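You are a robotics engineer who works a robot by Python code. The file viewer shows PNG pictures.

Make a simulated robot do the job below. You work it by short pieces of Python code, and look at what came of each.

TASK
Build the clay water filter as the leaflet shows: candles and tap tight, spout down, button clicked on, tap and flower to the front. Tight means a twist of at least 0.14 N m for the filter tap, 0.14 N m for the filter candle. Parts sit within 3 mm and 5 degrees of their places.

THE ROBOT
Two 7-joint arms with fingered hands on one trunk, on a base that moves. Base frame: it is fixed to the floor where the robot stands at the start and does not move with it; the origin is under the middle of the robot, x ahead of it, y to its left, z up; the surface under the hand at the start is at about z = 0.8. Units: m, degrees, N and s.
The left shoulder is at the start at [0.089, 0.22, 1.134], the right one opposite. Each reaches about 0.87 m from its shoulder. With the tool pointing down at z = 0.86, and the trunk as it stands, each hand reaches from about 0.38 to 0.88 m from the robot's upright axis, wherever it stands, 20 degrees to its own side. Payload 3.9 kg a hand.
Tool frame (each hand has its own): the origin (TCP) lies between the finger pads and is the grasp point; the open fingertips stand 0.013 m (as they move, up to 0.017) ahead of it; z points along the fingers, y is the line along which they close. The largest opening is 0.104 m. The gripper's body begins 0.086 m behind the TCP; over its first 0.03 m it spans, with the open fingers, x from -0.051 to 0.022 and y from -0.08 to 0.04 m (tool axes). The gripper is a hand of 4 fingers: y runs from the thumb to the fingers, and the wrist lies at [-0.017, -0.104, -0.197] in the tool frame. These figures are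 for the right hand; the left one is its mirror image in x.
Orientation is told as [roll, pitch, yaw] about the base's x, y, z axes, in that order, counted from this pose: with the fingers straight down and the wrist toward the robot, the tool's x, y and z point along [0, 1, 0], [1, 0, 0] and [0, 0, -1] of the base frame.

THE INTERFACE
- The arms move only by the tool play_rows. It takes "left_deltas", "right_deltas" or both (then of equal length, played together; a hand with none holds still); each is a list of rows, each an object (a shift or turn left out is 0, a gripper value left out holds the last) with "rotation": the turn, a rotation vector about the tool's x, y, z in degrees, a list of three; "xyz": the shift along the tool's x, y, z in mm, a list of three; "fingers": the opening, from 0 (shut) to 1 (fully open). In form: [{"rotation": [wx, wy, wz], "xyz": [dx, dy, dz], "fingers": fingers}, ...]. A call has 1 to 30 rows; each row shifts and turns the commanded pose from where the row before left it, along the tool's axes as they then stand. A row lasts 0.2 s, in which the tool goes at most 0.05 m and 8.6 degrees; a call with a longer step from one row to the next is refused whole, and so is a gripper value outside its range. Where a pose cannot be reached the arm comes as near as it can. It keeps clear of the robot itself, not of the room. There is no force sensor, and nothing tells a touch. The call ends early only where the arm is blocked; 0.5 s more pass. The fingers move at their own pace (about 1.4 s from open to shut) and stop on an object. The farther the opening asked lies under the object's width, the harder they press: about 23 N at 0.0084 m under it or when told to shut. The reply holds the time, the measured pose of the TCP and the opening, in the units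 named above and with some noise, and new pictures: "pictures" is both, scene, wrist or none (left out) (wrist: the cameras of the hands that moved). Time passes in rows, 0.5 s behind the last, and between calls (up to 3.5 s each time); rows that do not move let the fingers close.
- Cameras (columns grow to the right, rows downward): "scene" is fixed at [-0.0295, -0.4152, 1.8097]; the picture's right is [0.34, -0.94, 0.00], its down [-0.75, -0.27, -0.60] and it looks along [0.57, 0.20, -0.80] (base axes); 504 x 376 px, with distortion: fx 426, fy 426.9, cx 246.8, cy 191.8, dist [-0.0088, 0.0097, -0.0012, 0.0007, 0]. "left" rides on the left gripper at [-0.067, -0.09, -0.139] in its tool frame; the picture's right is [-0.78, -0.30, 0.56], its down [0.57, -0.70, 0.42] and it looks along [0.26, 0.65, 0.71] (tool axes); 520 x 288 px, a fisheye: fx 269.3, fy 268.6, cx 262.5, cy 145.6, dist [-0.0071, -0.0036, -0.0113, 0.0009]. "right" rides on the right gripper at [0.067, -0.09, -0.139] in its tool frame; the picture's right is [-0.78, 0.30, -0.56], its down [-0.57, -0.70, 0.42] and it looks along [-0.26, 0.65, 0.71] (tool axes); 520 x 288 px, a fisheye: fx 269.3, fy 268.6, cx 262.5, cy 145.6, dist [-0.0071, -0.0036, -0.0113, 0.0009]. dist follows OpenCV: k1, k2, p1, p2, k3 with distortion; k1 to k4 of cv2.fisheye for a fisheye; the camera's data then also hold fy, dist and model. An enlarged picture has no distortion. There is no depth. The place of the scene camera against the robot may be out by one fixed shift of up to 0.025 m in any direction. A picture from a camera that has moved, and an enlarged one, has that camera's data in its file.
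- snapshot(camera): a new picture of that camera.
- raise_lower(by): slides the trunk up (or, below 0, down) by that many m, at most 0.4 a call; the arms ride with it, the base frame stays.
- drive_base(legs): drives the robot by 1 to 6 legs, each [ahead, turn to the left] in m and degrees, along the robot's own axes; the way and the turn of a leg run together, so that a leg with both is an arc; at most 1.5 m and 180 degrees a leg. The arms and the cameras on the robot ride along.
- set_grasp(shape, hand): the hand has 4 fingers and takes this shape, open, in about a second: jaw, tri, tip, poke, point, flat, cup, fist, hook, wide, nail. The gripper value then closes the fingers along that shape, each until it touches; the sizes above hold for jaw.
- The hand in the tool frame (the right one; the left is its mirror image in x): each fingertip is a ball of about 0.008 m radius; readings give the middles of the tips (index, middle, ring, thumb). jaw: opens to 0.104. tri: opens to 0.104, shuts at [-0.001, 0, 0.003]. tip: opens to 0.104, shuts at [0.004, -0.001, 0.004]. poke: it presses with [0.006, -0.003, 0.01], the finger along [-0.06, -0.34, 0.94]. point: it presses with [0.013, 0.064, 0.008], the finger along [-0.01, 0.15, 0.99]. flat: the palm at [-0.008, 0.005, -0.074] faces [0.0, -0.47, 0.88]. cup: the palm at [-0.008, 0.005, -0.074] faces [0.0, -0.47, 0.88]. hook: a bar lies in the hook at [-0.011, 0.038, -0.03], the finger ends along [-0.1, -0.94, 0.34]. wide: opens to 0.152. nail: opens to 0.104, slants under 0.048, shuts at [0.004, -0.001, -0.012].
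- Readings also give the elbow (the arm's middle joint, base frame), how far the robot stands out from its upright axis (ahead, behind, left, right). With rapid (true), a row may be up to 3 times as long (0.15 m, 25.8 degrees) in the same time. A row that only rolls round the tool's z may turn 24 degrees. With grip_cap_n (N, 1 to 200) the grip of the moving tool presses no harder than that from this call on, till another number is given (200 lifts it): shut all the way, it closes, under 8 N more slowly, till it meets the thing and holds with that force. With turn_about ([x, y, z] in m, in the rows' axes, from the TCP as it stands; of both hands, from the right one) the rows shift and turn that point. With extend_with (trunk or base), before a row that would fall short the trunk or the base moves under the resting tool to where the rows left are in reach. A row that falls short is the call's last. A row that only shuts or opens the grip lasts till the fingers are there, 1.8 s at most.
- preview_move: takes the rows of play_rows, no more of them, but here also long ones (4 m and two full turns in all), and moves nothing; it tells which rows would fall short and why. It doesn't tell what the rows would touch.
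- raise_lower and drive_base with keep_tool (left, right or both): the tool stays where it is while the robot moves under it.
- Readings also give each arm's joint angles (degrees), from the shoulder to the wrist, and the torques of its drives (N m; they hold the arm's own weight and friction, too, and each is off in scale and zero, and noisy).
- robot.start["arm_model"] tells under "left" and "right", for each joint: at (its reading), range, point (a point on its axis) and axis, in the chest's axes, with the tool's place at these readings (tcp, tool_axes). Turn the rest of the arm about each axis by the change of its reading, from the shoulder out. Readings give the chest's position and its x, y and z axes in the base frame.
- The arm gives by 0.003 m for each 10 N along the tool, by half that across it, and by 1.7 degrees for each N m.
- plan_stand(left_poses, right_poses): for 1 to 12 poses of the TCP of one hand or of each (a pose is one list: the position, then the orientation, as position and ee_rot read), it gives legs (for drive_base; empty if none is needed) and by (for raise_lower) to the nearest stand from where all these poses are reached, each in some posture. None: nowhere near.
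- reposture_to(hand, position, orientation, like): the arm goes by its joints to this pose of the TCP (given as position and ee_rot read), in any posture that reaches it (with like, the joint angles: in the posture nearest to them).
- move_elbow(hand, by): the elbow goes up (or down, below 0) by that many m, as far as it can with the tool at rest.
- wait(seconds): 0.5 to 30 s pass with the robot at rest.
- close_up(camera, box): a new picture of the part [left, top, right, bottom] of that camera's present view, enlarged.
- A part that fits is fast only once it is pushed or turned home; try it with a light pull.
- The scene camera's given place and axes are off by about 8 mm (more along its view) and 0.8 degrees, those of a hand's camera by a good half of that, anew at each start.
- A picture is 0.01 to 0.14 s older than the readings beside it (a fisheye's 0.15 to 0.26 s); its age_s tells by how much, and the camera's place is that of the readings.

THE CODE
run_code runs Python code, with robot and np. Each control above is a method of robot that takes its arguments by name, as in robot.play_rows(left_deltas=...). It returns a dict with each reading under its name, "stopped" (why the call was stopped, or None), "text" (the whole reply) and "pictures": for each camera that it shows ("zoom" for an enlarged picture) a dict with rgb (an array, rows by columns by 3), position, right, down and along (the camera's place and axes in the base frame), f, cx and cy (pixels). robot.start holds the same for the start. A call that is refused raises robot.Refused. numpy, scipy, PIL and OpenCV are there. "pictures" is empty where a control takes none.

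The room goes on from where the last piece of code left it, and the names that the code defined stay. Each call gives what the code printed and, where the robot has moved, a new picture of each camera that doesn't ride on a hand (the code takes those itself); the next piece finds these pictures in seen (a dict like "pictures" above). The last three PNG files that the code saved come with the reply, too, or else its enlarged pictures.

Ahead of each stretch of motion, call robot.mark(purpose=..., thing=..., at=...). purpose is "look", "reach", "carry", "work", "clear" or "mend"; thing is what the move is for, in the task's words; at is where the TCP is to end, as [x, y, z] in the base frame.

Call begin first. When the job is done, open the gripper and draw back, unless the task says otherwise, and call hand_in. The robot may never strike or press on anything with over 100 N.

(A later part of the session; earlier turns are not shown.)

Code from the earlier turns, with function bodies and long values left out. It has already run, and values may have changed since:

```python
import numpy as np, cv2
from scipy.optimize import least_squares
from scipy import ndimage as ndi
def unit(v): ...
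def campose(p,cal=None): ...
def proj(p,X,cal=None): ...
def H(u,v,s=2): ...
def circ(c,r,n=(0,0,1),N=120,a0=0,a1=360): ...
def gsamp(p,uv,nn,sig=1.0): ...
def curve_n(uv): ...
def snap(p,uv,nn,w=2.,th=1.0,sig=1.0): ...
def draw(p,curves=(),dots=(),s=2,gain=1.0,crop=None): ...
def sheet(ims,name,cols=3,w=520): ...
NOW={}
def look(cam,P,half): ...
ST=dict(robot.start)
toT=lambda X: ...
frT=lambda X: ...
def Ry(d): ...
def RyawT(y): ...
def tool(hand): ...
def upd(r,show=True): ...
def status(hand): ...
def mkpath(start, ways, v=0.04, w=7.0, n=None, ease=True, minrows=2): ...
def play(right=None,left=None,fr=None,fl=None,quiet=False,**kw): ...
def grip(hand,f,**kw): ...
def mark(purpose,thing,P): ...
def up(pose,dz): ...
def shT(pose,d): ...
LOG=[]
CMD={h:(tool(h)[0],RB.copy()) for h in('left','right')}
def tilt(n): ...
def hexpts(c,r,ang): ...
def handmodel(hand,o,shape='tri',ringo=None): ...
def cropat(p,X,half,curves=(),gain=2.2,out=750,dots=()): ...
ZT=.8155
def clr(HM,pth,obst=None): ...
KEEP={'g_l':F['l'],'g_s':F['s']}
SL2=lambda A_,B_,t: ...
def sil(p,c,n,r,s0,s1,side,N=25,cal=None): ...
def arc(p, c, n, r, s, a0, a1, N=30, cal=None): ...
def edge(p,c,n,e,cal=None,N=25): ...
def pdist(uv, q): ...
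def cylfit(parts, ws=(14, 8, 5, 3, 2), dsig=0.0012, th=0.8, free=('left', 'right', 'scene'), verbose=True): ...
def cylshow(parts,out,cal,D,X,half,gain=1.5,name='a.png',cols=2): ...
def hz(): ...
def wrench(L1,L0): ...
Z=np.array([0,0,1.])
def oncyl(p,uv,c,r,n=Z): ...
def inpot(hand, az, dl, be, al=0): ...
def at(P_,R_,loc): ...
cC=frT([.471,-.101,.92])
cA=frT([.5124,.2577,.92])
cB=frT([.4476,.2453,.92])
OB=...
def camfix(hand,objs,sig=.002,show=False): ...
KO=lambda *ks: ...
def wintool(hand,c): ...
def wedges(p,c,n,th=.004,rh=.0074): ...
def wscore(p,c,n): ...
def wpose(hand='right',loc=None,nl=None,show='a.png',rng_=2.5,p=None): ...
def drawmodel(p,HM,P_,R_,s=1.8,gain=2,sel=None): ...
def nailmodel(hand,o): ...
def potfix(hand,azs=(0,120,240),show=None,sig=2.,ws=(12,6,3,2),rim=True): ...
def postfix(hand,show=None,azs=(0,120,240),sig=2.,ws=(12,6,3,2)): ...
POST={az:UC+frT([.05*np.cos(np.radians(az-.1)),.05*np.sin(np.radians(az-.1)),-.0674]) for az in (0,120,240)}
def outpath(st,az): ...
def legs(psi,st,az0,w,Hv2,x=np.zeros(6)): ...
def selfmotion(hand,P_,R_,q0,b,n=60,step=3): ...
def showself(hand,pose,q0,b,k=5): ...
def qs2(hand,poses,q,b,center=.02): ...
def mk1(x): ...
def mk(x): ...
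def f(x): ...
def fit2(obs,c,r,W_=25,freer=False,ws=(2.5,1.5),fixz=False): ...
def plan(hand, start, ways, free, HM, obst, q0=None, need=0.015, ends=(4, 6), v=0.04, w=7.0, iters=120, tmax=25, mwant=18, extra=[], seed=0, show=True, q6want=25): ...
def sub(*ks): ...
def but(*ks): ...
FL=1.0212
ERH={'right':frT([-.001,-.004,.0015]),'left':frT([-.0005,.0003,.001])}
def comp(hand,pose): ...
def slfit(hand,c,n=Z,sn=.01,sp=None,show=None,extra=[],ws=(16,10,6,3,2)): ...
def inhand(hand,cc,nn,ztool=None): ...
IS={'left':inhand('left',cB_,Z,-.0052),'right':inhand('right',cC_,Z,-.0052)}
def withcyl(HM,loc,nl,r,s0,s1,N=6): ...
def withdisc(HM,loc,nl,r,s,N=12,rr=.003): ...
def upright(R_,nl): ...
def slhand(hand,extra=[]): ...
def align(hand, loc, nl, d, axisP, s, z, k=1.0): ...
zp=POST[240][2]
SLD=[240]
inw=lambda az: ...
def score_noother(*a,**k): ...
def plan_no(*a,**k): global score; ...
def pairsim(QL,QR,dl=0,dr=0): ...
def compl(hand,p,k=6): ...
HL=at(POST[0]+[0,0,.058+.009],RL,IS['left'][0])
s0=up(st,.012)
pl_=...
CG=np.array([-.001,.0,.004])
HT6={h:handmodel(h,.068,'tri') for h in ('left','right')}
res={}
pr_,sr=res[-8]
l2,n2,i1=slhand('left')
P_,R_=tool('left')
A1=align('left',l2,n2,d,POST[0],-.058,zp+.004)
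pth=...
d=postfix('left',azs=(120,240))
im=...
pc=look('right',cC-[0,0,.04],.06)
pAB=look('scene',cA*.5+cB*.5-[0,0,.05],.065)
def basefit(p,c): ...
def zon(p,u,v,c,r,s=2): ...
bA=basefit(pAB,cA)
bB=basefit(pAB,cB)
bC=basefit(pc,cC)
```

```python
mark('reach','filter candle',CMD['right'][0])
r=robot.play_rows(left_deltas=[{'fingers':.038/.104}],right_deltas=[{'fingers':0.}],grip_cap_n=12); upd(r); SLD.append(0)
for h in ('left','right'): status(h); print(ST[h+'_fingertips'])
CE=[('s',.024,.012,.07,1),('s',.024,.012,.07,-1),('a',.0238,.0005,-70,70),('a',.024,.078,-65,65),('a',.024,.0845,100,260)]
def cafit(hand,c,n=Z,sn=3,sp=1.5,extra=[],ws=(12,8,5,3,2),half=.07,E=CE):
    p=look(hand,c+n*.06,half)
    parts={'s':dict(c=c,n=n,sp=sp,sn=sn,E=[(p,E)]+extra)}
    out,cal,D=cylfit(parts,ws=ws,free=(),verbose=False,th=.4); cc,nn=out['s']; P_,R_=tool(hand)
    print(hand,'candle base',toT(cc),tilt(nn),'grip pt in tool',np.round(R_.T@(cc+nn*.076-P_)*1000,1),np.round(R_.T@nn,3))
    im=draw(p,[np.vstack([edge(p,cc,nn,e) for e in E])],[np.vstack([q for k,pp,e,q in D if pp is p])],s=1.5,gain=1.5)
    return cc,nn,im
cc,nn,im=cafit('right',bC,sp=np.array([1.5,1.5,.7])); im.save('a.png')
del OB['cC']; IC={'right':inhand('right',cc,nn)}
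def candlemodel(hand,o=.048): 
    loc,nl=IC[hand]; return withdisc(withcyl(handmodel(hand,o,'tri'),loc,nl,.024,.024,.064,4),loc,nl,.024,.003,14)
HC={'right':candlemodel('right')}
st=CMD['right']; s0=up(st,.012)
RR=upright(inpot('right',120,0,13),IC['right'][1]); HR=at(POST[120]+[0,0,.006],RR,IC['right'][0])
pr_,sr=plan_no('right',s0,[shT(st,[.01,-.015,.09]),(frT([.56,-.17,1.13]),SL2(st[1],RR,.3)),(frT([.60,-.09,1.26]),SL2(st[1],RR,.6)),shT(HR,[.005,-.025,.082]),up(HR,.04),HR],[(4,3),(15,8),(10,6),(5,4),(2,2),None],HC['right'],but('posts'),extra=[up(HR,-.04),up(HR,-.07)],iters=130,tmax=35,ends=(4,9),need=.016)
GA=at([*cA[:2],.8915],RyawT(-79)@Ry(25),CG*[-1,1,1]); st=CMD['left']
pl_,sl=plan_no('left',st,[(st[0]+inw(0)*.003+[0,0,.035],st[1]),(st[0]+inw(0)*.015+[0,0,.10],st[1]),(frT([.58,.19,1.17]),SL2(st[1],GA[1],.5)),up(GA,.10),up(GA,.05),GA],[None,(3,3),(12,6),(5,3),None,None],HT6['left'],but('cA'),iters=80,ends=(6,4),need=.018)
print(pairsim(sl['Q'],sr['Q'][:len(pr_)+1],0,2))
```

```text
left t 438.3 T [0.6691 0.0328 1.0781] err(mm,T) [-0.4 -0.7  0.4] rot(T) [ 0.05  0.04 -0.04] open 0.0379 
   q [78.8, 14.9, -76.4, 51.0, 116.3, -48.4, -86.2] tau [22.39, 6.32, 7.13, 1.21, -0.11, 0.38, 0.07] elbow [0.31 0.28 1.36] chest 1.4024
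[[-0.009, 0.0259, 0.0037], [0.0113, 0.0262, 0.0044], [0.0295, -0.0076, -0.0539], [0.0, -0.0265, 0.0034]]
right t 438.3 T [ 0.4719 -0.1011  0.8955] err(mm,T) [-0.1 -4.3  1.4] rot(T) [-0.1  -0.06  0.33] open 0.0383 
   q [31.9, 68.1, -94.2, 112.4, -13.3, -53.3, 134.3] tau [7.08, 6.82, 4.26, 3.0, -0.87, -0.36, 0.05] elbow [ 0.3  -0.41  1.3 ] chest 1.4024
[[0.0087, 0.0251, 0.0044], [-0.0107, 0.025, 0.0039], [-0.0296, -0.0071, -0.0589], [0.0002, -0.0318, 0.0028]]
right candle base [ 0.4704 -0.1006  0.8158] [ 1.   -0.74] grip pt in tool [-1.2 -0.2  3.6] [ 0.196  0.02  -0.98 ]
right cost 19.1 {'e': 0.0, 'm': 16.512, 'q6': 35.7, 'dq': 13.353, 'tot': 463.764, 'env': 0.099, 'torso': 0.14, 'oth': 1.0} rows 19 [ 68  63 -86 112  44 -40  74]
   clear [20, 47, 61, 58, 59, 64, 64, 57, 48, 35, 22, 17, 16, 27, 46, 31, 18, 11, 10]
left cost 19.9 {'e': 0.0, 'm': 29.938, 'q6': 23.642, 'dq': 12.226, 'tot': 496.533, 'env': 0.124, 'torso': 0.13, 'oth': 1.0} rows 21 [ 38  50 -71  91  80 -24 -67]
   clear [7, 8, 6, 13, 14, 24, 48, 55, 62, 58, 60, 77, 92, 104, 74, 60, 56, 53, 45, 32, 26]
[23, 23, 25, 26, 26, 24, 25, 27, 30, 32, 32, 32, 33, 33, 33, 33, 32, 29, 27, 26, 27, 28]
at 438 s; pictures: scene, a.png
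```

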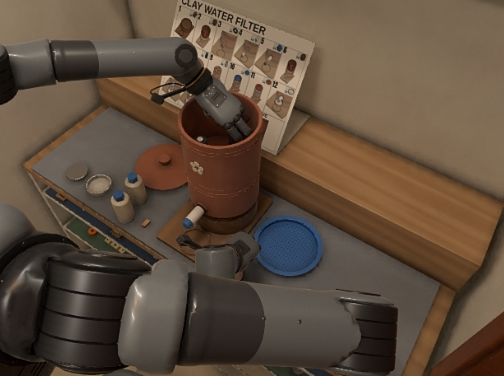

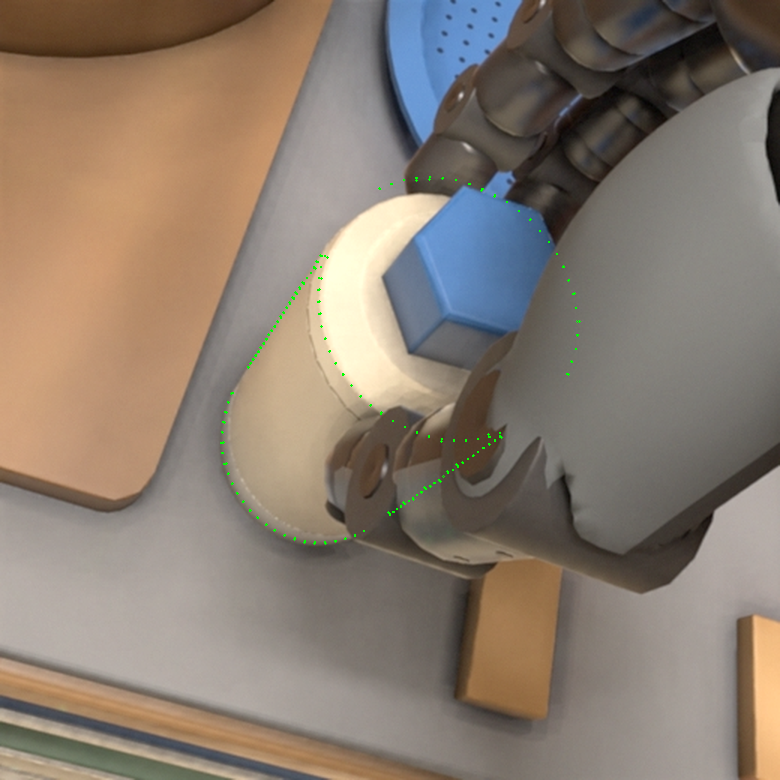

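```python
print(ST['t'],ST['right_opening'],ST['left_opening'],toT(CMD['left'][0]),toT(CMD['right'][0]))
CE=[('s',.024,.012,.068,1),('s',.024,.012,.068,-1),('a',.0238,.0005,-70,70),('a',.024,.0755,-65,65),('a',.024,.0815,100,260)]
cc,nn,im=cafit('right',bC,sp=np.array([1.5,1.5,.7]),E=CE); im.save('a.png')
IC={'right':inhand('right',cc,Z)}; HC={'right':candlemodel('right')}
st=CMD['right']; s0=up(st,.012)
RR=upright(inpot('right',120,0,13),IC['right'][1]); HR=at(POST[120]+[0,0,.006],RR,IC['right'][0])
pr_,sr=plan_no('right',s0,[shT(st,[.01,-.015,.09]),(frT([.56,-.17,1.13]),SL2(st[1],RR,.3)),(frT([.60,-.09,1.26]),SL2(st[1],RR,.6)),shT(HR,[.005,-.025,.082]),up(HR,.04),HR],[(4,3),(15,8),(10,6),(5,4),(2,2),None],HC['right'],but('posts'),extra=[up(HR,-.04),up(HR,-.07)],iters=130,tmax=30,ends=(4,9),need=.018)
GA=at([*cA[:2],.8875],RyawT(-88)@Ry(25),CG*[-1,1,1]); st=CMD['left']
pl_,sl=plan_no('left',st,[(st[0]+inw(0)*.003+[0,0,.035],st[1]),(st[0]+inw(0)*.015+[0,0,.10],st[1]),(frT([.58,.19,1.17]),SL2(st[1],GA[1],.5)),up(GA,.10),up(GA,.05),GA],[None,(3,3),(12,6),(5,3),None,None],HT6['left'],but('cA'),iters=70,tmax=20,ends=(6,4),need=.018)
print(pairsim(sl['Q'],sr['Q'][:len(pr_)+1],0,2)); print(clr(HT6['left'],pl_[-5:],sub('cA','cB','lid')))
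```

```text
438.3 0.0383 0.0379 [0.6695 0.0335 1.0777] [ 0.472  -0.0969  0.8941]
right candle base [ 0.4703 -0.1005  0.8167] [-0.72 -0.6 ] grip pt in tool [-1.  -2.5  2.7] [ 0.195 -0.01  -0.981]
right cost 19.2 {'e': 0.0, 'm': 15.508, 'q6': 41.751, 'dq': 11.571, 'tot': 403.233, 'env': 0.099, 'torso': 0.138, 'oth': 1.0} rows 20 [ 66  62 -83 111  47 -42  70]
   clear [20, 47, 69, 63, 57, 54, 50, 45, 41, 36, 33, 29, 20, 16, 30, 42, 29, 19, 12, 10]
left cost 16.1 {'e': 0.0, 'm': 37.974, 'q6': 28.096, 'dq': 9.735, 'tot': 318.463, 'env': 0.118, 'torso': 0.129, 'oth': 1.0} rows 18 [ 43  50 -74  86 102 -28 -91]
   clear [6, 8, 10, 21, 22, 18, 36, 31, 24, 27, 46, 64, 79, 82, 55, 36, 23, 17]
[23, 23, 25, 25, 24, 22, 21, 22, 23, 23, 23, 25, 29, 33, 33, 33, 33, 33, 32, 32, 30, 28, 28]
{'cA': (5.5, 4), 'cB': (17.4, 4)}
at 438 s; pictures: a.png
```

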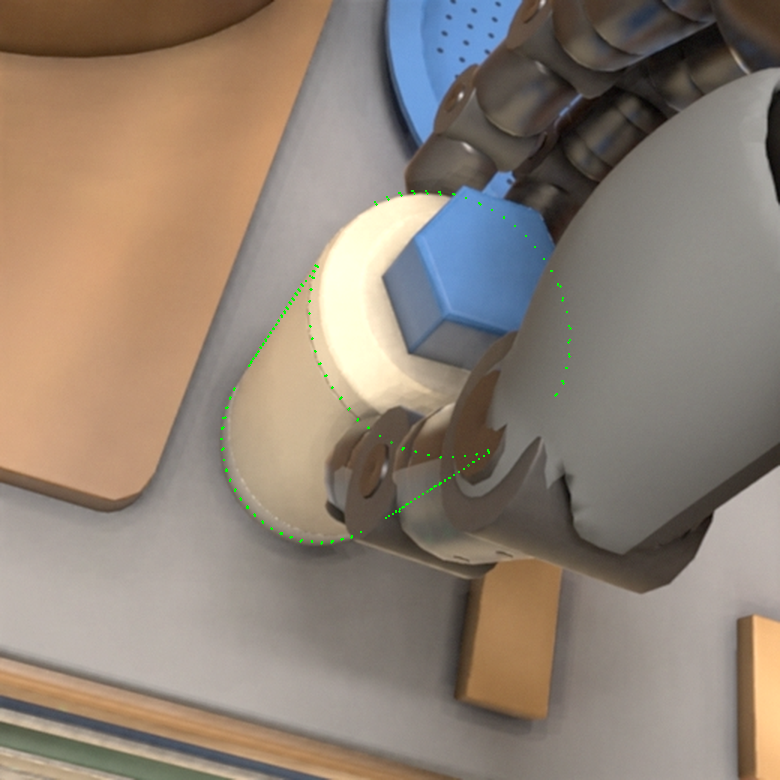

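```python
pl2=mkpath(CMD['left'],pl_[:-3]+[up(GA,.035)])
L_before=LOG[-1]
mark('carry','filter candle',up(HR,-.07)[0])
r=play(right=[up(CMD['right'],.004),s0]+compl('right',pr_),left=compl('left',pl2),fl={5:.068/.104},settle=3); print(ST['right_fingertips'])
def cahand(hand,E=None,extra=[]):
    P_,R_=tool(hand); loc,nl=IC[hand]
    cc,nn,im=cafit(hand,P_+R_@loc,R_@nl,sn=3,sp=1.2,E=E or CE,extra=extra); return (*inhand(hand,cc,nn),im)
l3,n3,i2=cahand('right')
d=postfix('right',show='b.png',azs=(240,0))
P_,R_=tool('right'); print('base - post',np.round(toT(P_+R_@l3-POST[120]-d)*1000,1),tilt(R_@n3))
ccA,nnA,i1=cafit('left',np.array([*cA[:2],ZT]),sn=.01,sp=np.array([3,3,.7]),E=CE,ws=(16,10,6,3,2))
sheet([i1,i2],'a.png',2,780)
```

```text
right t 443.7 T [0.5991 0.0774 1.1773] err(mm,T) [-1.2 -3.5  0.8] rot(T) [-0.32 -0.02 -0.11] open 0.0363 
   q [77.1, 66.7, -85.0, 115.7, 57.5, -44.3, 69.4] tau [14.98, 5.92, 9.94, -0.92, -1.13, 0.5, 0.09] elbow [ 0.39 -0.34  1.44] chest 1.4023
left t 443.7 T [0.5107 0.2576 0.9258] err(mm,T) [0.4 0.3 1.1] rot(T) [-0.04 -0.25 -0.38] open 0.0664 
   q [55.0, 55.4, -85.9, 91.9, 111.4, -22.5, -90.3] tau [17.04, 6.36, 7.89, 1.83, -0.12, 0.43, 0.07] elbow [0.18 0.47 1.32] chest 1.4023
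[[0.0083, 0.0224, 0.0044], [-0.0112, 0.0243, 0.0043], [-0.0302, -0.0047, -0.064], [-0.0001, -0.0309, 0.0021]]
right candle base [0.593  0.0776 1.0976] [ 2.16 -1.85] grip pt in tool [-1.  -4.   3.7] [ 0.156  0.015 -0.988]
pot seen shifted by (T mm) [-0.5 -0.2 -0.7] [(146, 0.08)]
base - post [-4.2  1.4  5.1] [ 2.16 -1.85]
left candle base [0.511  0.2559 0.8152] [ 0. -0.] grip pt in tool [-14.5   1.7  31.4] [ 0.426  0.001 -0.904]
at 444 s; pictures: scene, b.png, a.png
```

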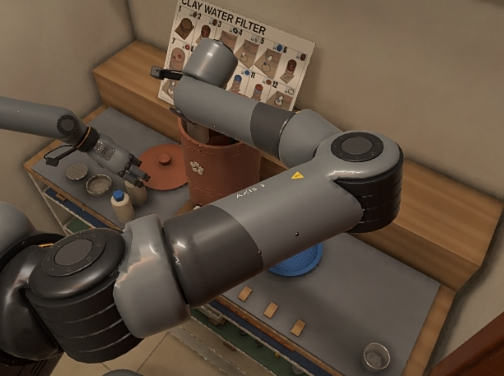

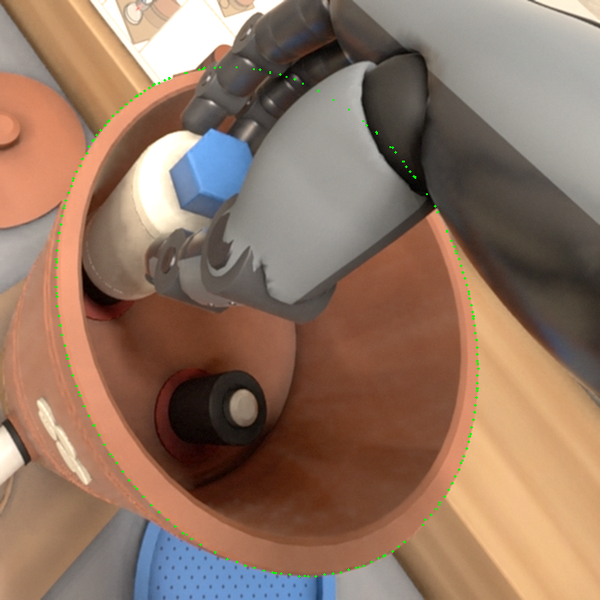

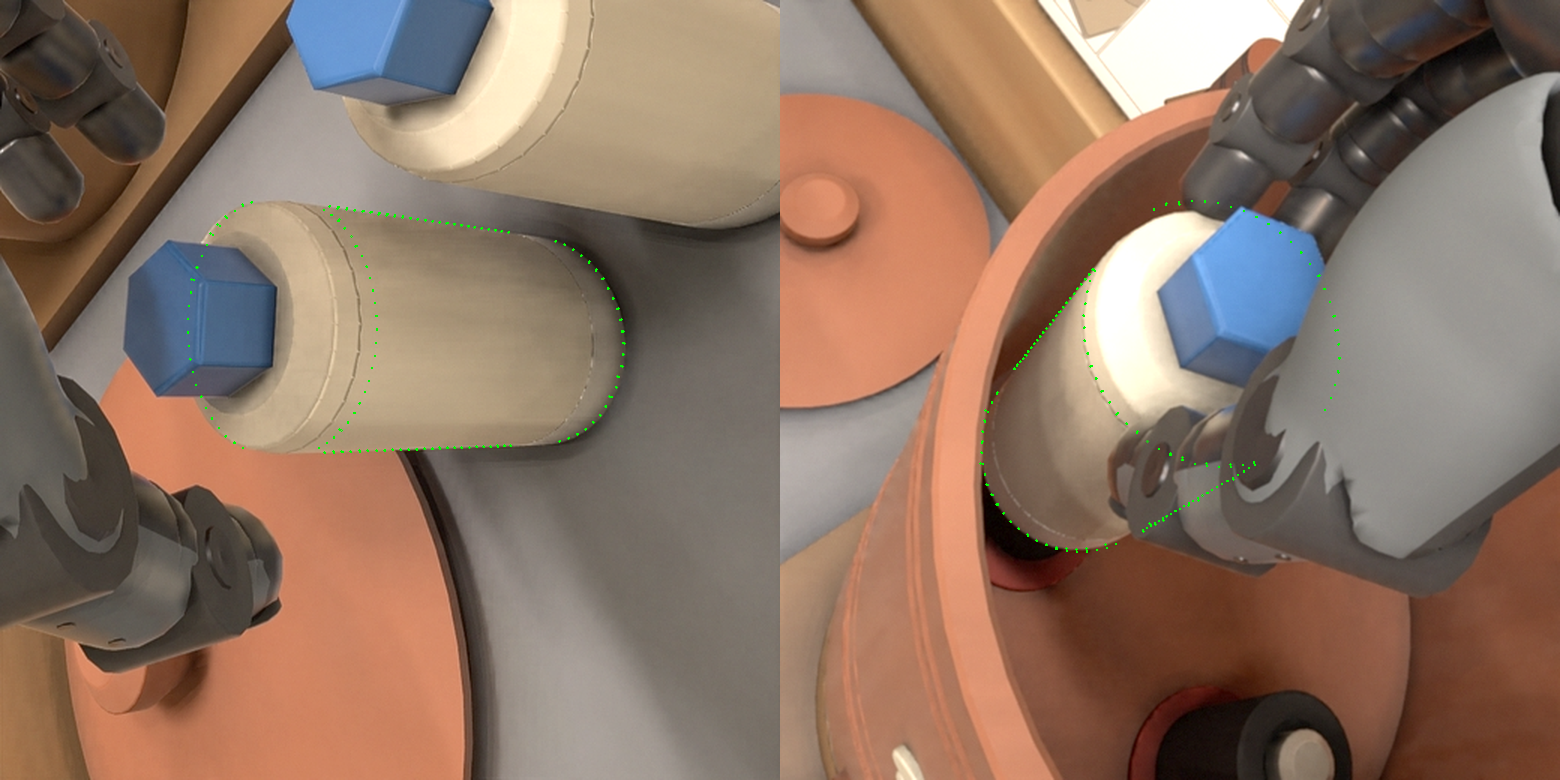

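```python
NOW.pop('scene',None)
pl=look('left',ccA+[0,0,.06],.07)
print('A: line',oncyl(pl,H(360,325,1.5),ccA,.024),'cone foot',oncyl(pl,H(337,325,1.5),ccA,.024),'hex bottom',oncyl(pl,H(276,288,1.5),ccA,.0138),'hex top',oncyl(pl,H(201,280,1.5),ccA,.0138))
CE=[('s',.024,.012,.068,1),('s',.024,.012,.068,-1),('a',.0238,.0005,-70,70),('a',.024,.078,-65,65),('a',.024,.0838,100,260)]
P_,R_=tool('right'); c0=P_+R_@l3; n0=R_@n3
psn=look('scene',c0+n0*.07,.045); prr=look('right',c0+n0*.06,.07)
ES=[('s',.024,.045,.072,1),('s',.024,.045,.072,-1),('a',.024,.078,-65,30)]
parts={'s':dict(c=c0,n=n0,sp=1.5,sn=3,E=[(prr,CE),(psn,ES)])}
out,cal,D=cylfit(parts,ws=(10,6,4,3,2),free=(),th=.4); cylshow(parts,out,cal,D,c0+n0*.06,.06)
cc,nn=out['s']; print('base - post',np.round(toT(cc-POST[120]-d)*1000,1),tilt(nn),inhand('right',cc,nn),wintool('right',cc+nn*.076))
```

```text
A: line [151.5184   0.0792] cone foot [150.8836   0.0847] hex bottom [184.2763   0.0871] hex top [185.477    0.1038]
cam [] med res 0.59
s [0.593  0.0779 1.0979] [ 0.0182 -0.0443  0.9989]
base - post [-4.1  1.6  5.4] [ 1.04 -2.54] (array([-0.0126, -0.005 ,  0.0785]), array([ 0.1549, -0.0075, -0.9879])) [-0.8 -5.5  3.4]
at 444 s; pictures: a.png
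```

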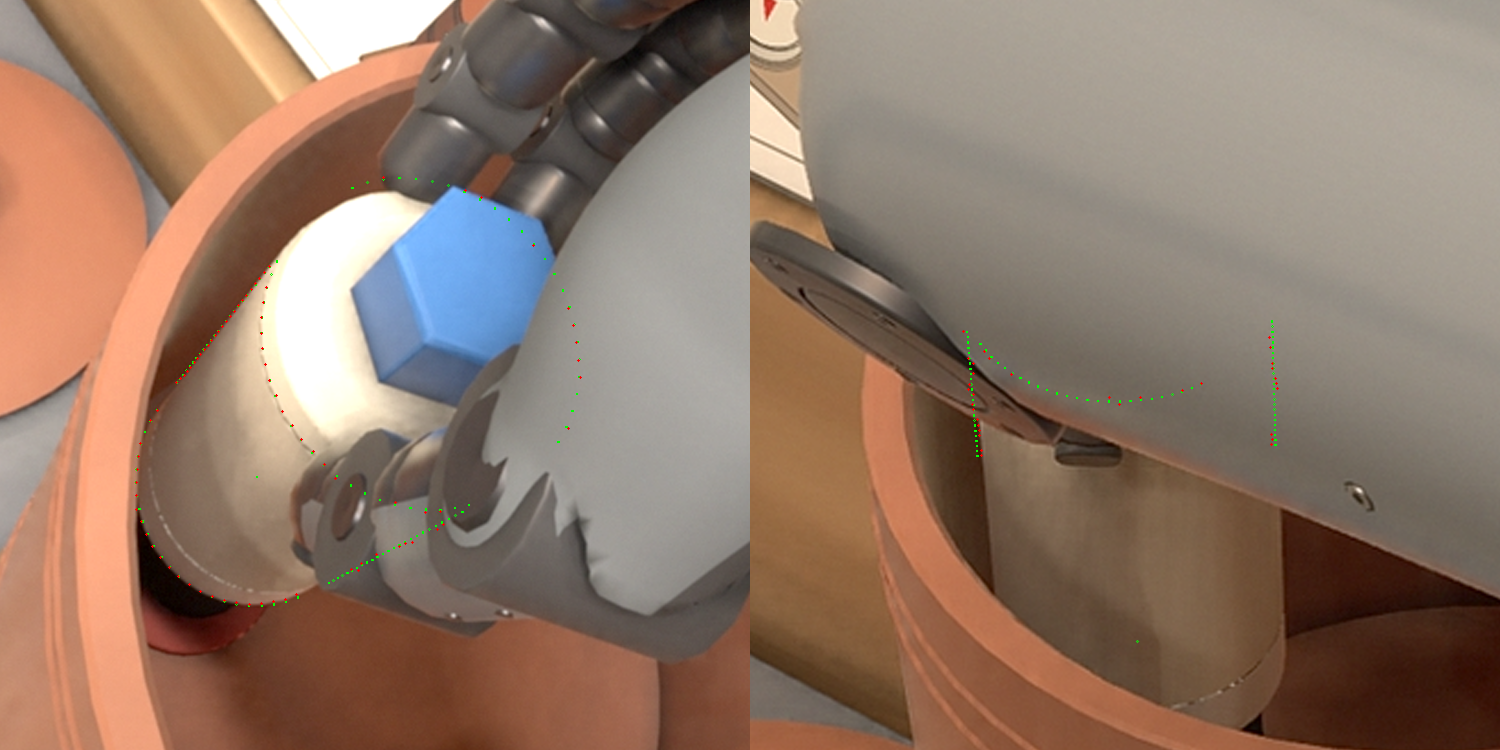

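```python
print('low line',oncyl(pl,H(593,335,1.5),ccA,.024))
psn=look('scene',c0+n0*.03,.045)
for sg in (1,-1): print(sg,proj(prr,sil(prr,c0,n0,.024,.04,.041,sg,2))[0],proj(prr,arc(prr,c0,n0,.024,.084,sg*120,sg*121,2))[0])
def CEh(hand):
    sg=1 if hand=='left' else -1
    return [('s',.024,.012,.068,sg),('a',.0238,.0005,-70,70),('a',.024,.0105,-65,65),('a',.024,.0785,sg*-25,sg*70),('a',.024,.0842,sg*100,sg*160)]
ES=[('s',.024,.025,.043,-1),('s',.024,.008,.04,1),('a',.024,.0105,15,75),('a',.0238,.0005,40,80)]
for E1_ in (CEh('right'),CEh('left')):
    parts={'s':dict(c=c0,n=n0,sp=1.5,sn=3,E=[(prr,E1_),(psn,ES)])}
    out,cal,D=cylfit(parts,ws=(10,6,4,3,2),free=(),th=.4); print(sum(len(q) for k,p,e,q in D))
    cc,nn=out['s']; print('base - post',np.round(toT(cc-POST[120]-d)*1000,1),tilt(nn),wintool('right',cc+nn*.076))
    cylshow(parts,out,cal,D,c0+n0*.045,.06,name='a.png' if E1_==CEh('right') else 'b.png')
```

```text
low line [154.4958   0.011 ]
1 [280.8788 324.7968] [381.9517 235.7044]
-1 [185.3859 207.3906] [283.4125 121.3823]
cam [] med res 0.33
s [0.5943 0.0784 1.093 ] [ 0.0273 -0.0378  0.9989]
188
base - post [-2.8  2.1  0.5] [ 1.56 -2.17] [-2.  -3.3  8.1]
cam [] med res 0.45
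s [0.5943 0.0783 1.0933] [ 0.0255 -0.0396  0.9989]
183
base - post [-2.9  2.   0.8] [ 1.46 -2.27] [-2.  -3.6  7.9]
at 444 s; pictures: a.png, b.png
```

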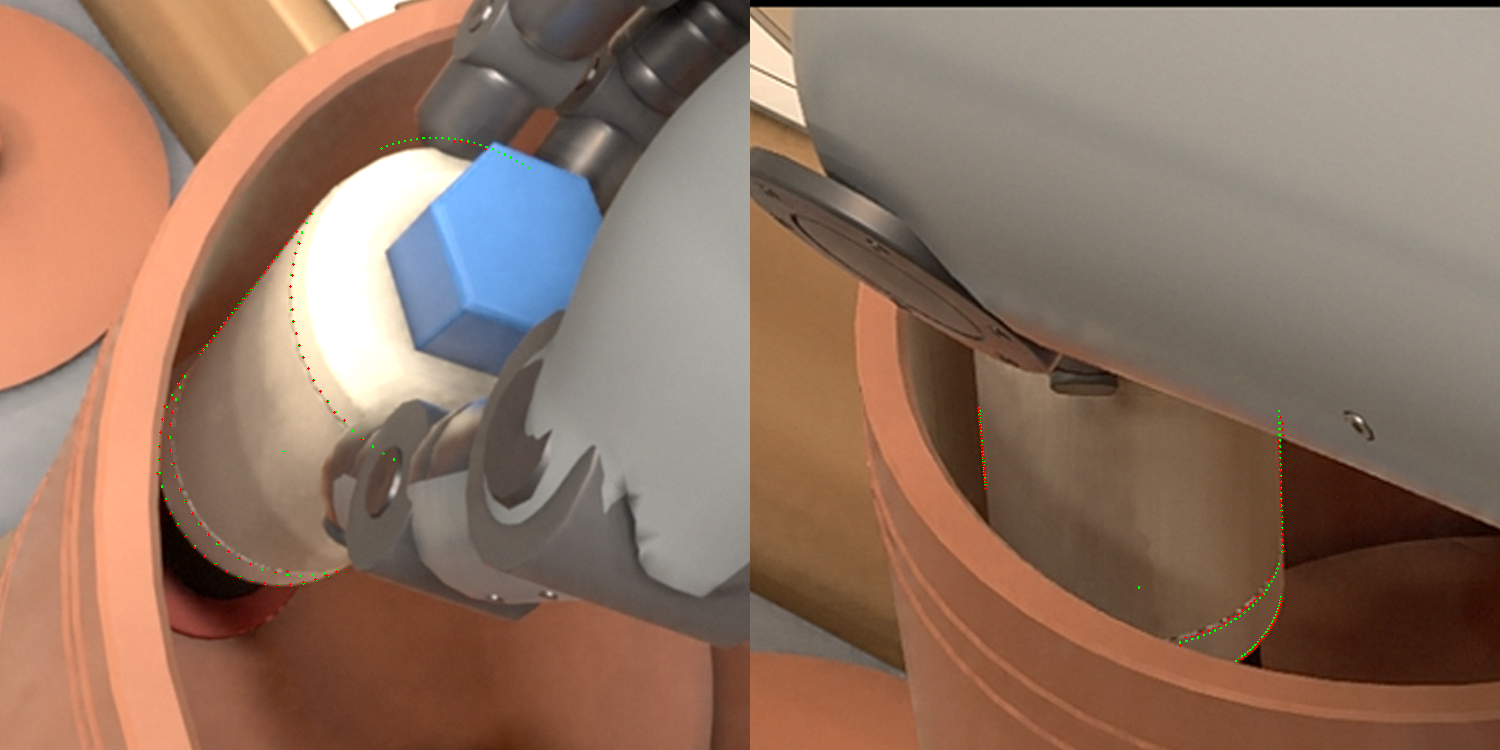

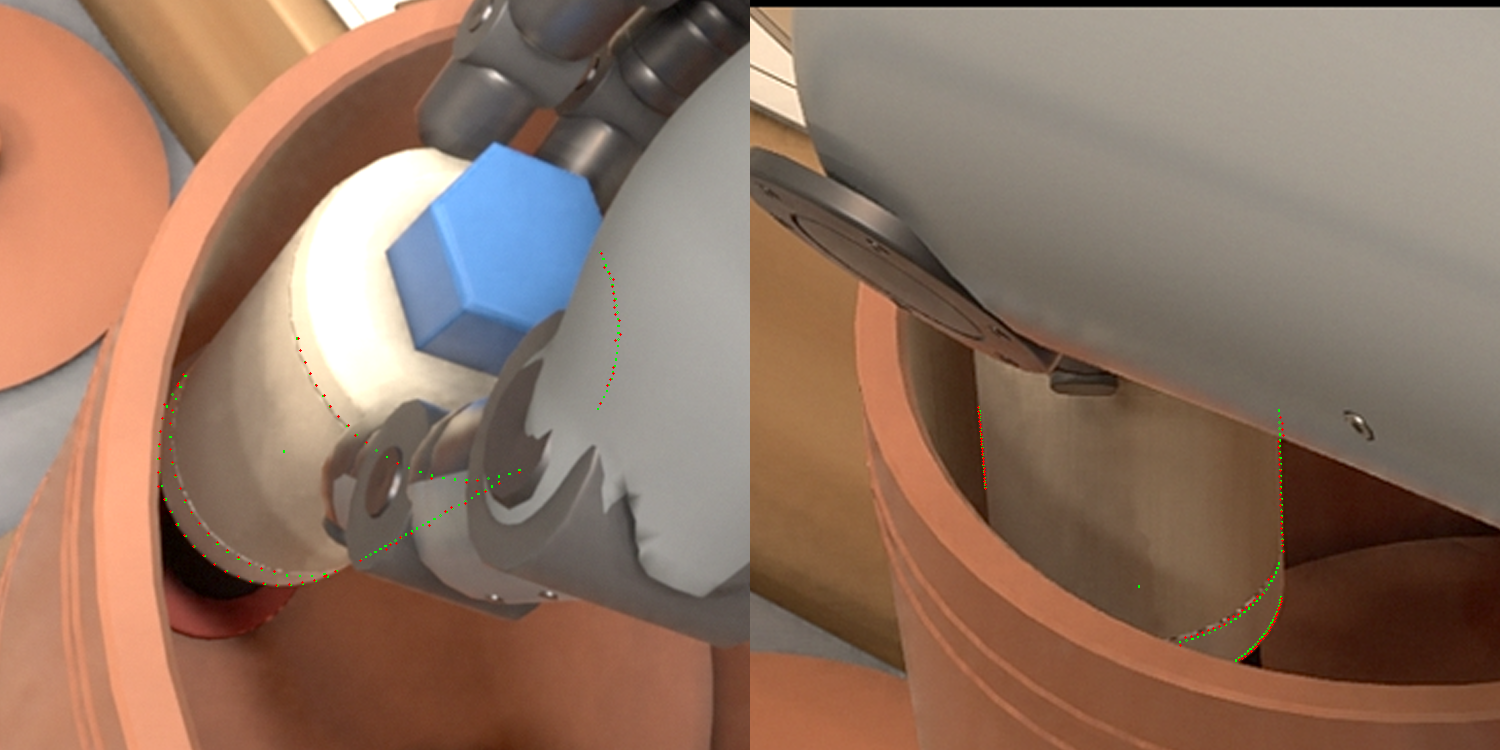

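```python
cc=frT([.5943,.0784,1.093]); nn=unit(frT([.0273,-.0378,1])); l3,n3=inhand('right',cc,nn); IC['right']=(l3,n3)
A1=align('right',l3,n3,d*.5,POST[120],0,zp-.001)
pth=mkpath(CMD['right'],[A1],n=2)+mkpath(A1,[up(A1,-.025)],v=.006,ease=False)
print(clr(handmodel('right',.048,'tri'),[(P_+ERH['right'],R_) for P_,R_ in pth+[up(A1,-.067)]],sub('pots','posts')))
L0=LOG[-2] if LOG[-2][0]=='right' else LOG[-1]
r=play(right=pth,settle=2); print(ST['right_fingertips'],wrench(LOG[-1],L0))
d=postfix('right',azs=(240,))
P_,R_=tool('right'); c0=P_+R_@l3; n0=R_@n3; NOW.pop('scene',None)
prr=look('right',c0+n0*.06,.07); psn=look('scene',c0+n0*.06,.045)
parts={'s':dict(c=c0,n=n0,sp=1.5,sn=2,E=[(prr,CEh('right')[:1]+CEh('right')[3:4]),(psn,[('s',.024,.05,.07,-1),('s',.024,.03,.065,1)])])}
out,cal,D=cylfit(parts,ws=(8,6,4,3,2),free=(),th=.4); cylshow(parts,out,cal,D,c0+n0*.07,.06)
cc,nn=out['s']; print('base - post',np.round(toT(cc-POST[120]-d)*1000,1),tilt(nn),wintool('right',cc+nn*.076))
```

```text
{'pots': (3.4, 7), 'posts': (17.0, 7)}
right t 445.5 T [0.6003 0.0791 1.1516] err(mm,T) [-0.8 -2.8  1.2] rot(T) [-0.36  0.07 -0.12] open 0.0362 
   q [77.1, 64.5, -88.1, 114.4, 52.6, -44.5, 71.9] tau [15.49, 5.8, 9.85, -0.31, -1.22, 0.44, 0.05] elbow [ 0.4  -0.33  1.42] chest 1.3976
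[[0.0083, 0.0224, 0.0044], [-0.0112, 0.0243, 0.0043], [-0.0302, -0.0047, -0.064], [-0.0001, -0.0309, 0.0021]] (array([-2.1, -0.4,  0.7]), array([-0.07, -0.33, -0.15]))
pot seen shifted by (T mm) [-1.1  0.6 -0.8] [(127, 0.09)]
cam [] med res 0.49
s [0.6046 0.0784 1.0676] [-0.076  -0.0133  0.997 ]
base - post [  8.    1.4 -24.8] [-4.36 -0.76] [-2.  -2.2  8. ]
at 446 s; pictures: scene, a.png
```

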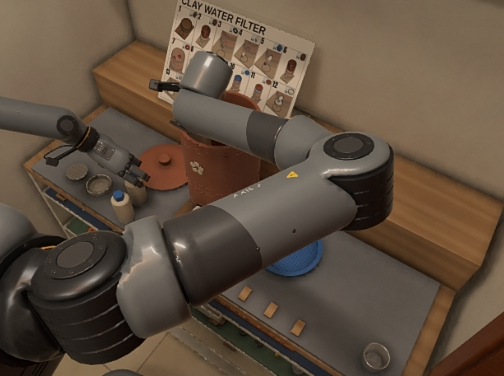

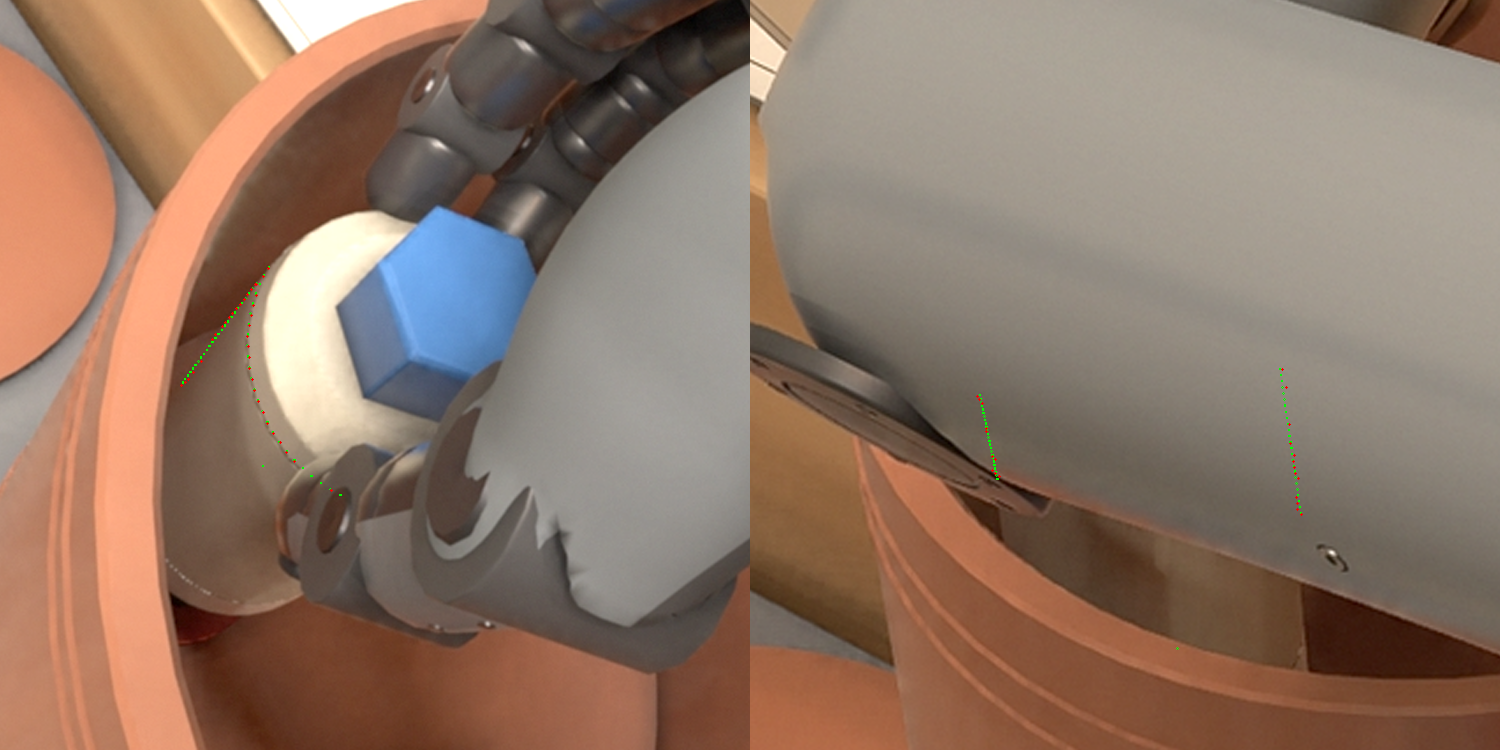

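```python
def hexpos(hand,p=None,c=None,show=None,gain=1.5,half=.035,W_=4.,z=None):
    pass
st=CMD['right']; L0=LOG[-1]; ref=look('right',tool('right')[0],.06)
r=play(right=[up(st,-z) for z in (.006,.015,.024,.031,.035,.038,.040)],settle=2); print(ST['right_fingertips'],wrench(LOG[-1],L0))
d=postfix('right',azs=(240,))
P_,R_=tool('right'); print('base (if unmoved) - post',np.round(toT(P_+R_@l3-POST[120]-d)*1000,1))
now=look('right',tool('right')[0],.06); sheet([draw(ref,s=1.5,gain=1.3),draw(now,s=1.5,gain=1.3)],'a.png',2,780)
```

```text
right t 447.4 T [0.6012 0.0785 1.1175] err(mm,T) [ 0.  -3.5  7.2] rot(T) [-0.19 -0.08 -0.17] open 0.0363 
   q [73.0, 62.1, -88.7, 111.8, 47.2, -42.6, 73.7] tau [11.04, 3.47, 4.94, -0.29, -0.2, -0.04, -0.06] elbow [ 0.4  -0.33  1.4 ] chest 1.3977
[[0.0083, 0.0224, 0.0044], [-0.0101, 0.0227, 0.004], [-0.0302, -0.0047, -0.064], [0.0003, -0.0324, 0.0036]] (array([  1.6,   3.6, -11.2]), array([-0.34,  0.3 ,  0.03]))
pot seen shifted by (T mm) [ 0.3 -0.  -1.3] [(138, 0.08)]
base (if unmoved) - post [  0.8   0.1 -58.8]
at 447 s; pictures: scene, a.png
```

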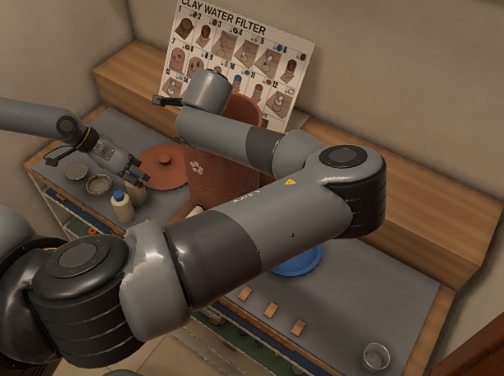

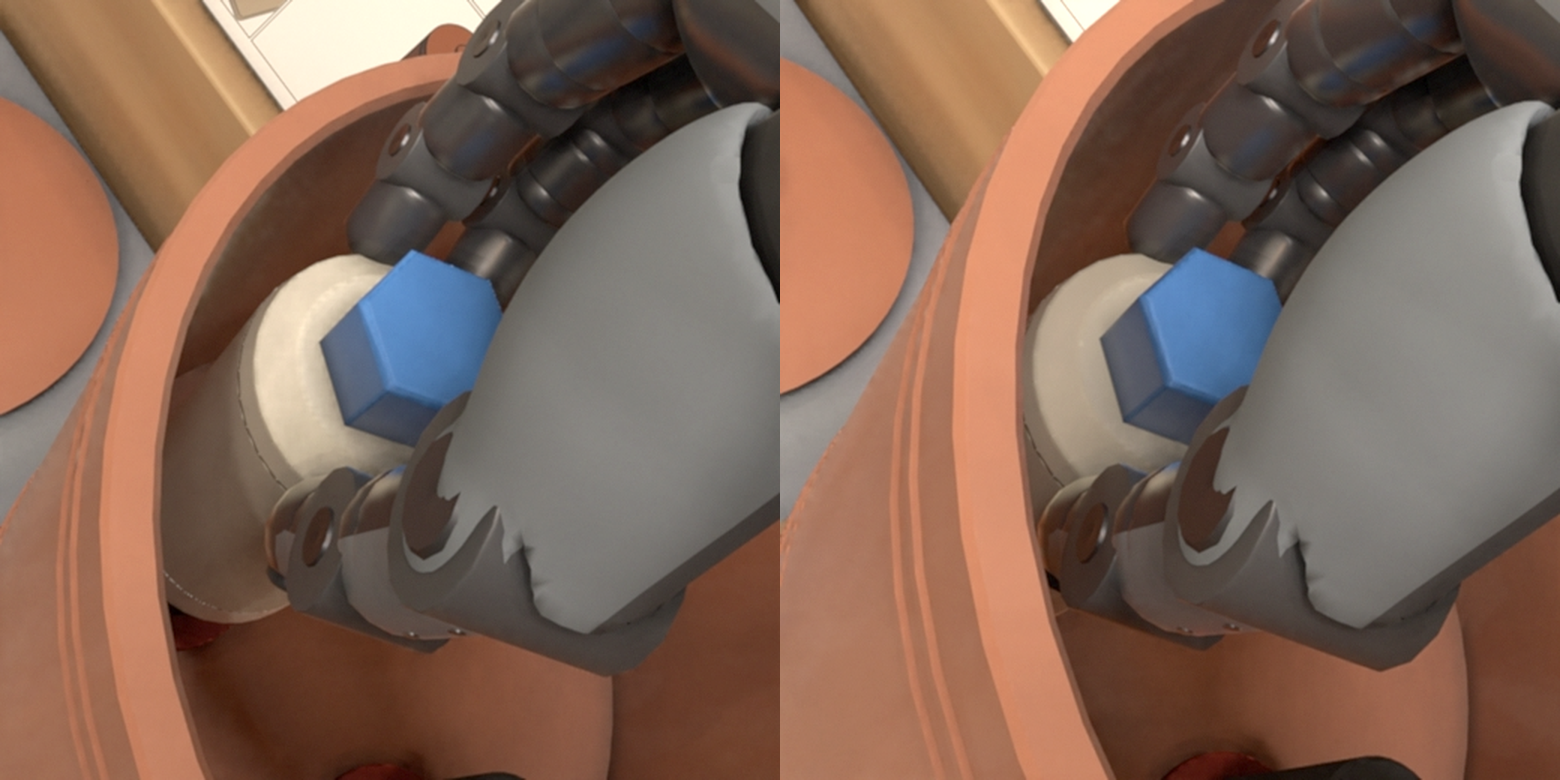

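```python
GA=at([*ccA[:2],ZT+.0705],RyawT(-88)@Ry(25),np.array([.001,-.002,.004]))
P_,R_=tool('left'); GAc=(GA[0]-(P_-CMD['left'][0]),GA[1])
cA=np.array([*ccA[:2],.92]); print(clr(HT6['left'],mkpath(tool('left'),[GA]),sub('cA','cB','lid')))
mark('clear','filter candle',CMD['right'][0]+[0,0,.09])
st=CMD['right']
r=play(right=[up(st,.0025),up(st,.0045)],left=mkpath(CMD['left'],[GAc],v=.012),fr={1:.055/.104},settle=2); print(ST['right_fingertips'])
d=postfix('right',azs=(240,))
ph=look('right',POST[120]+[0,0,.04],.035); KEEP['h120a']=(ph,d)
ccA,nnA,i1=cafit('left',ccA,sn=.01,sp=np.array([2,2,.7]),E=CEh('left')+[('s',.024,.012,.068,-1)],ws=(10,6,3,2)); print(wintool('left',ccA+[0,0,.0705]))
sheet([draw(ph,s=1.5,gain=1.3),i1],'a.png',2,780)
```

```text
{'cA': (4.0, 2), 'cB': (18.0, 2)}
right t 449.1 T [0.6017 0.0788 1.1179] err(mm,T) [ 0.6 -3.1  3. ] rot(T) [-0.39 -0.04 -0.05] open 0.0555 
   q [72.8, 62.1, -88.7, 111.9, 47.0, -42.7, 73.7] tau [14.84, 5.74, 9.29, -0.14, -0.97, 0.3, 0.08] elbow [ 0.4  -0.33  1.4 ] chest 1.3993
left t 449.1 T [0.5078 0.2543 0.8887] err(mm,T) [-1.8  1.2  1. ] rot(T) [ 0.03 -0.2  -0.34] open 0.0664 
   q [50.9, 51.0, -83.7, 86.2, 111.5, -22.9, -94.4] tau [17.22, 6.53, 7.9, 1.79, -0.09, 0.29, 0.09] elbow [0.18 0.46 1.29] chest 1.3993
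[[0.0102, 0.0347, 0.0044], [-0.0117, 0.0353, 0.0034], [-0.0295, -0.0075, -0.0539], [0.0012, -0.0366, 0.003]]
pot seen shifted by (T mm) [ 0.7 -0.1  1.1] [(130, 0.1)]
left candle base [0.5109 0.2559 0.8157] [ 0. -0.] grip pt in tool [ 4.2 -1.5 -1.4] [ 0.426 -0.    -0.905]
[ 1.8 -1.5  3.6]
at 449 s; pictures: scene, a.png
```

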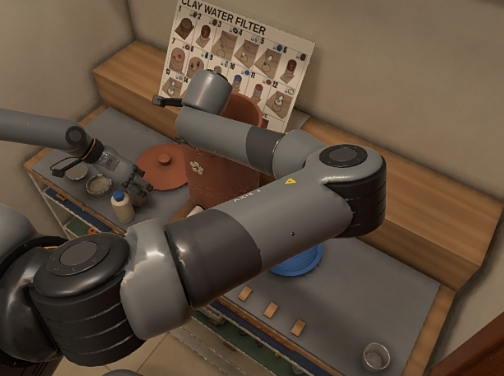

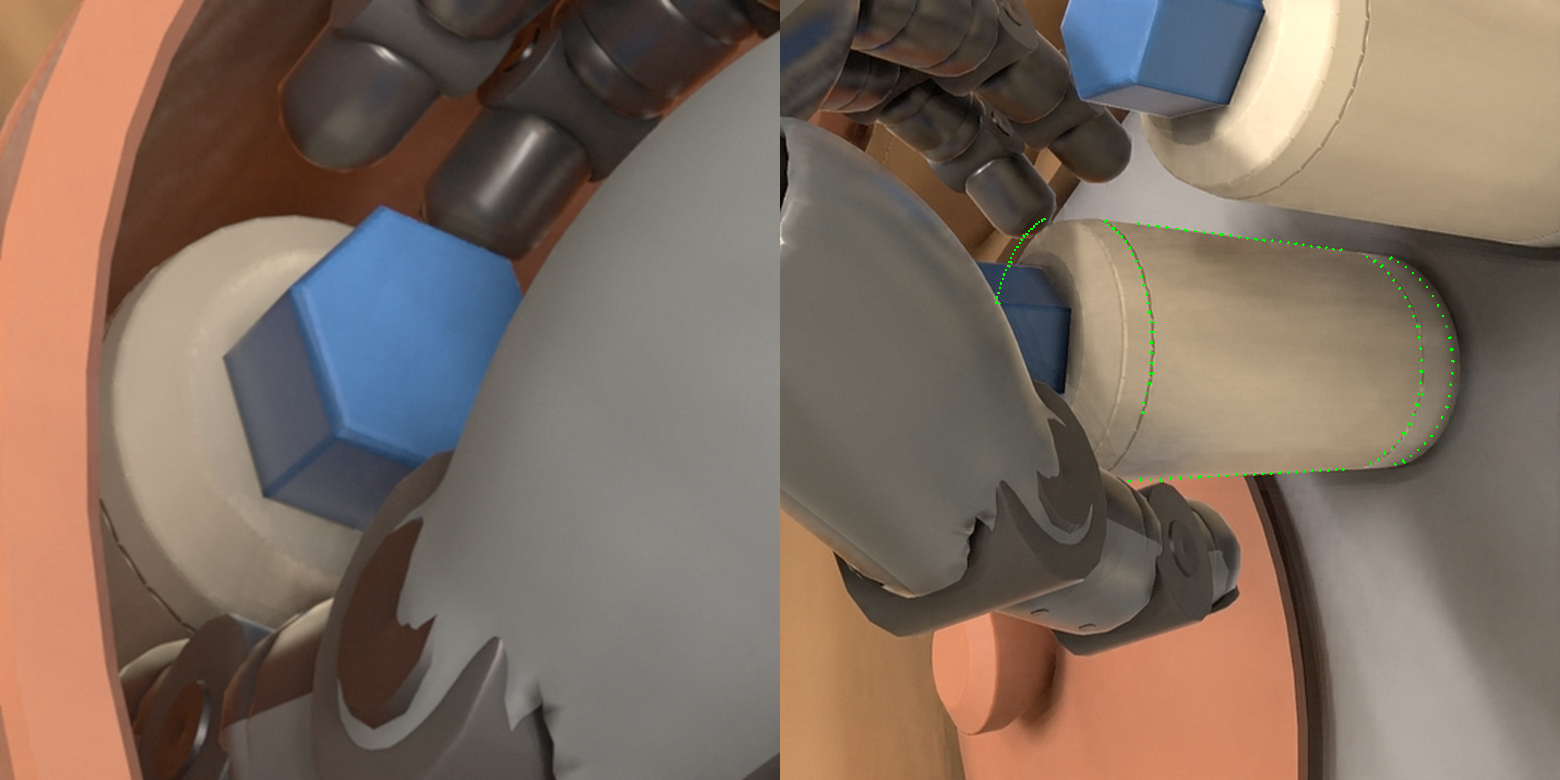

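```python
def hexedges(p,c,ang,r=.0138,h=.0163,N=10):
    o_=campose(p)[0]; T_=hexpts(c,r-.0003,ang); B_=hexpts(c-[0,0,h],r,ang); Tm=hexpts(c-[0,0,.0006],r,ang); t=np.linspace(.15,.85,N)[:,None]; E=[]; vis=[]
    for i in range(6):
        j=(i+1)%6; m=(B_[i]+B_[j])/2; nrm=(m-(c-[0,0,h])); vis.append(nrm@(o_-m)>0)
        E.append(T_[i]*(1-t)+T_[j]*t)
        if vis[-1]: E.append(B_[i]*(1-t)+B_[j]*t)
    for i in range(6):
        if vis[i] or vis[i-1]: E.append(Tm[i]*(1-t)+B_[i]*t)
    return E
def hexmeas(p,c,dz=.006,lat=1.,show=False,a0=None):
    a=np.asarray(p['rgb'],float); blue=ndi.binary_dilation((a[...,2]>1.25*a[...,0]+4),iterations=3)
    def pts(c,ang):
        U=[proj(p,E) for E in hexedges(p,c,ang)]; return np.vstack(U),np.vstack([curve_n(u) for u in U])
    isb=lambda uv:blue[np.clip(uv[:,1].round().astype(int),0,blue.shape[0]-1),np.clip(uv[:,0].round().astype(int),0,blue.shape[1]-1)]
    k=p['f']/np.linalg.norm(c-p['p0'])/1000; sig=max(1.,round(k*.4))
    def sc(c,ang): uv,nn=pts(c,ang); return (np.minimum(gsamp(p,uv,nn,sig),8/sig)*isb(uv)).sum()
    best=max((sc(c+[0,0,z],ang),z,ang) for z in np.arange(-dz,dz+1e-9,.00075) for ang in (np.arange(0,60,3.) if a0 is None else a0+np.arange(-9,10,3.)))
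    x=np.array([0,0,best[1]*1000,best[2]])
    for w in (1.2,.8,.5,.4):
        D=[]
        for i,E in enumerate(hexedges(p,c+x[:3]/1000,x[3])):
            uv=proj(p,E); q=snap(p,uv,curve_n(uv),max(1.5,w*k),.5,1. if k<4 else 1.5); q=q[isb(q)] if len(q) else q
            if len(q)>2: D.append((i,q))
        nE=len(hexedges(p,c+x[:3]/1000,x[3]))
        def f(y):
            Es=hexedges(p,c+y[:3]/1000,y[3])
            if len(Es)!=nE: Es=hexedges(p,c+x[:3]/1000,x[3])
            return np.concatenate([pdist(proj(p,Es[i]),q)/k/.2 for i,q in D]+[y[:2]/lat*3])
        s=least_squares(f,x,loss='cauchy',x_scale=[1,1,1,3]); x=s.x
    cc=c+x[:3]/1000; 
    im=cropat(p,cc-[0,0,.008],.028,[np.vstack(hexedges(p,cc,x[3]))],1.3,500) if show else None
    return cc,x[3]%60,im
mark('reach','filter candle',CMD['left'][0])
r=grip('left',0.,grip_cap_n=14)
ph,d=KEEP['h120a']; cc,ang,im=hexmeas(ph,np.array([*POST[120][:2],1.139])+d,show=True); print(toT(cc-d),ang)
ccA,nnA,i1=cafit('left',ccA,sn=2,sp=np.array([1.5,1.5,.7]),E=CEh('left')+[('s',.024,.012,.068,-1)],ws=(10,6,3,2))
sheet([im,i1],'a.png',2,600)
```

```text
left t 450.8 T [0.5077 0.2543 0.8884] err(mm,T) [-1.8  1.2  0.8] rot(T) [ 0.03 -0.17 -0.34] open 0.0399 
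   q [50.9, 51.0, -83.7, 86.2, 111.5, -22.9, -94.3] tau [17.97, 6.93, 7.29, 2.43, -0.24, 0.44, 0.16] elbow [0.18 0.46 1.29] chest 1.3993
   tips [[-0.009, 0.0247, 0.0042], [0.0106, 0.0249, 0.0036], [0.0304, -0.0073, -0.0557], [0.0004, -0.0324, 0.0032]]
[0.5977 0.0764 1.139 ] 11.755381416402459
left candle base [0.5096 0.2567 0.8139] [1.72 0.33] grip pt in tool [ 4.5 -2.8  0.5] [ 0.452 -0.005 -0.892]
at 451 s; pictures: scene, a.png
```

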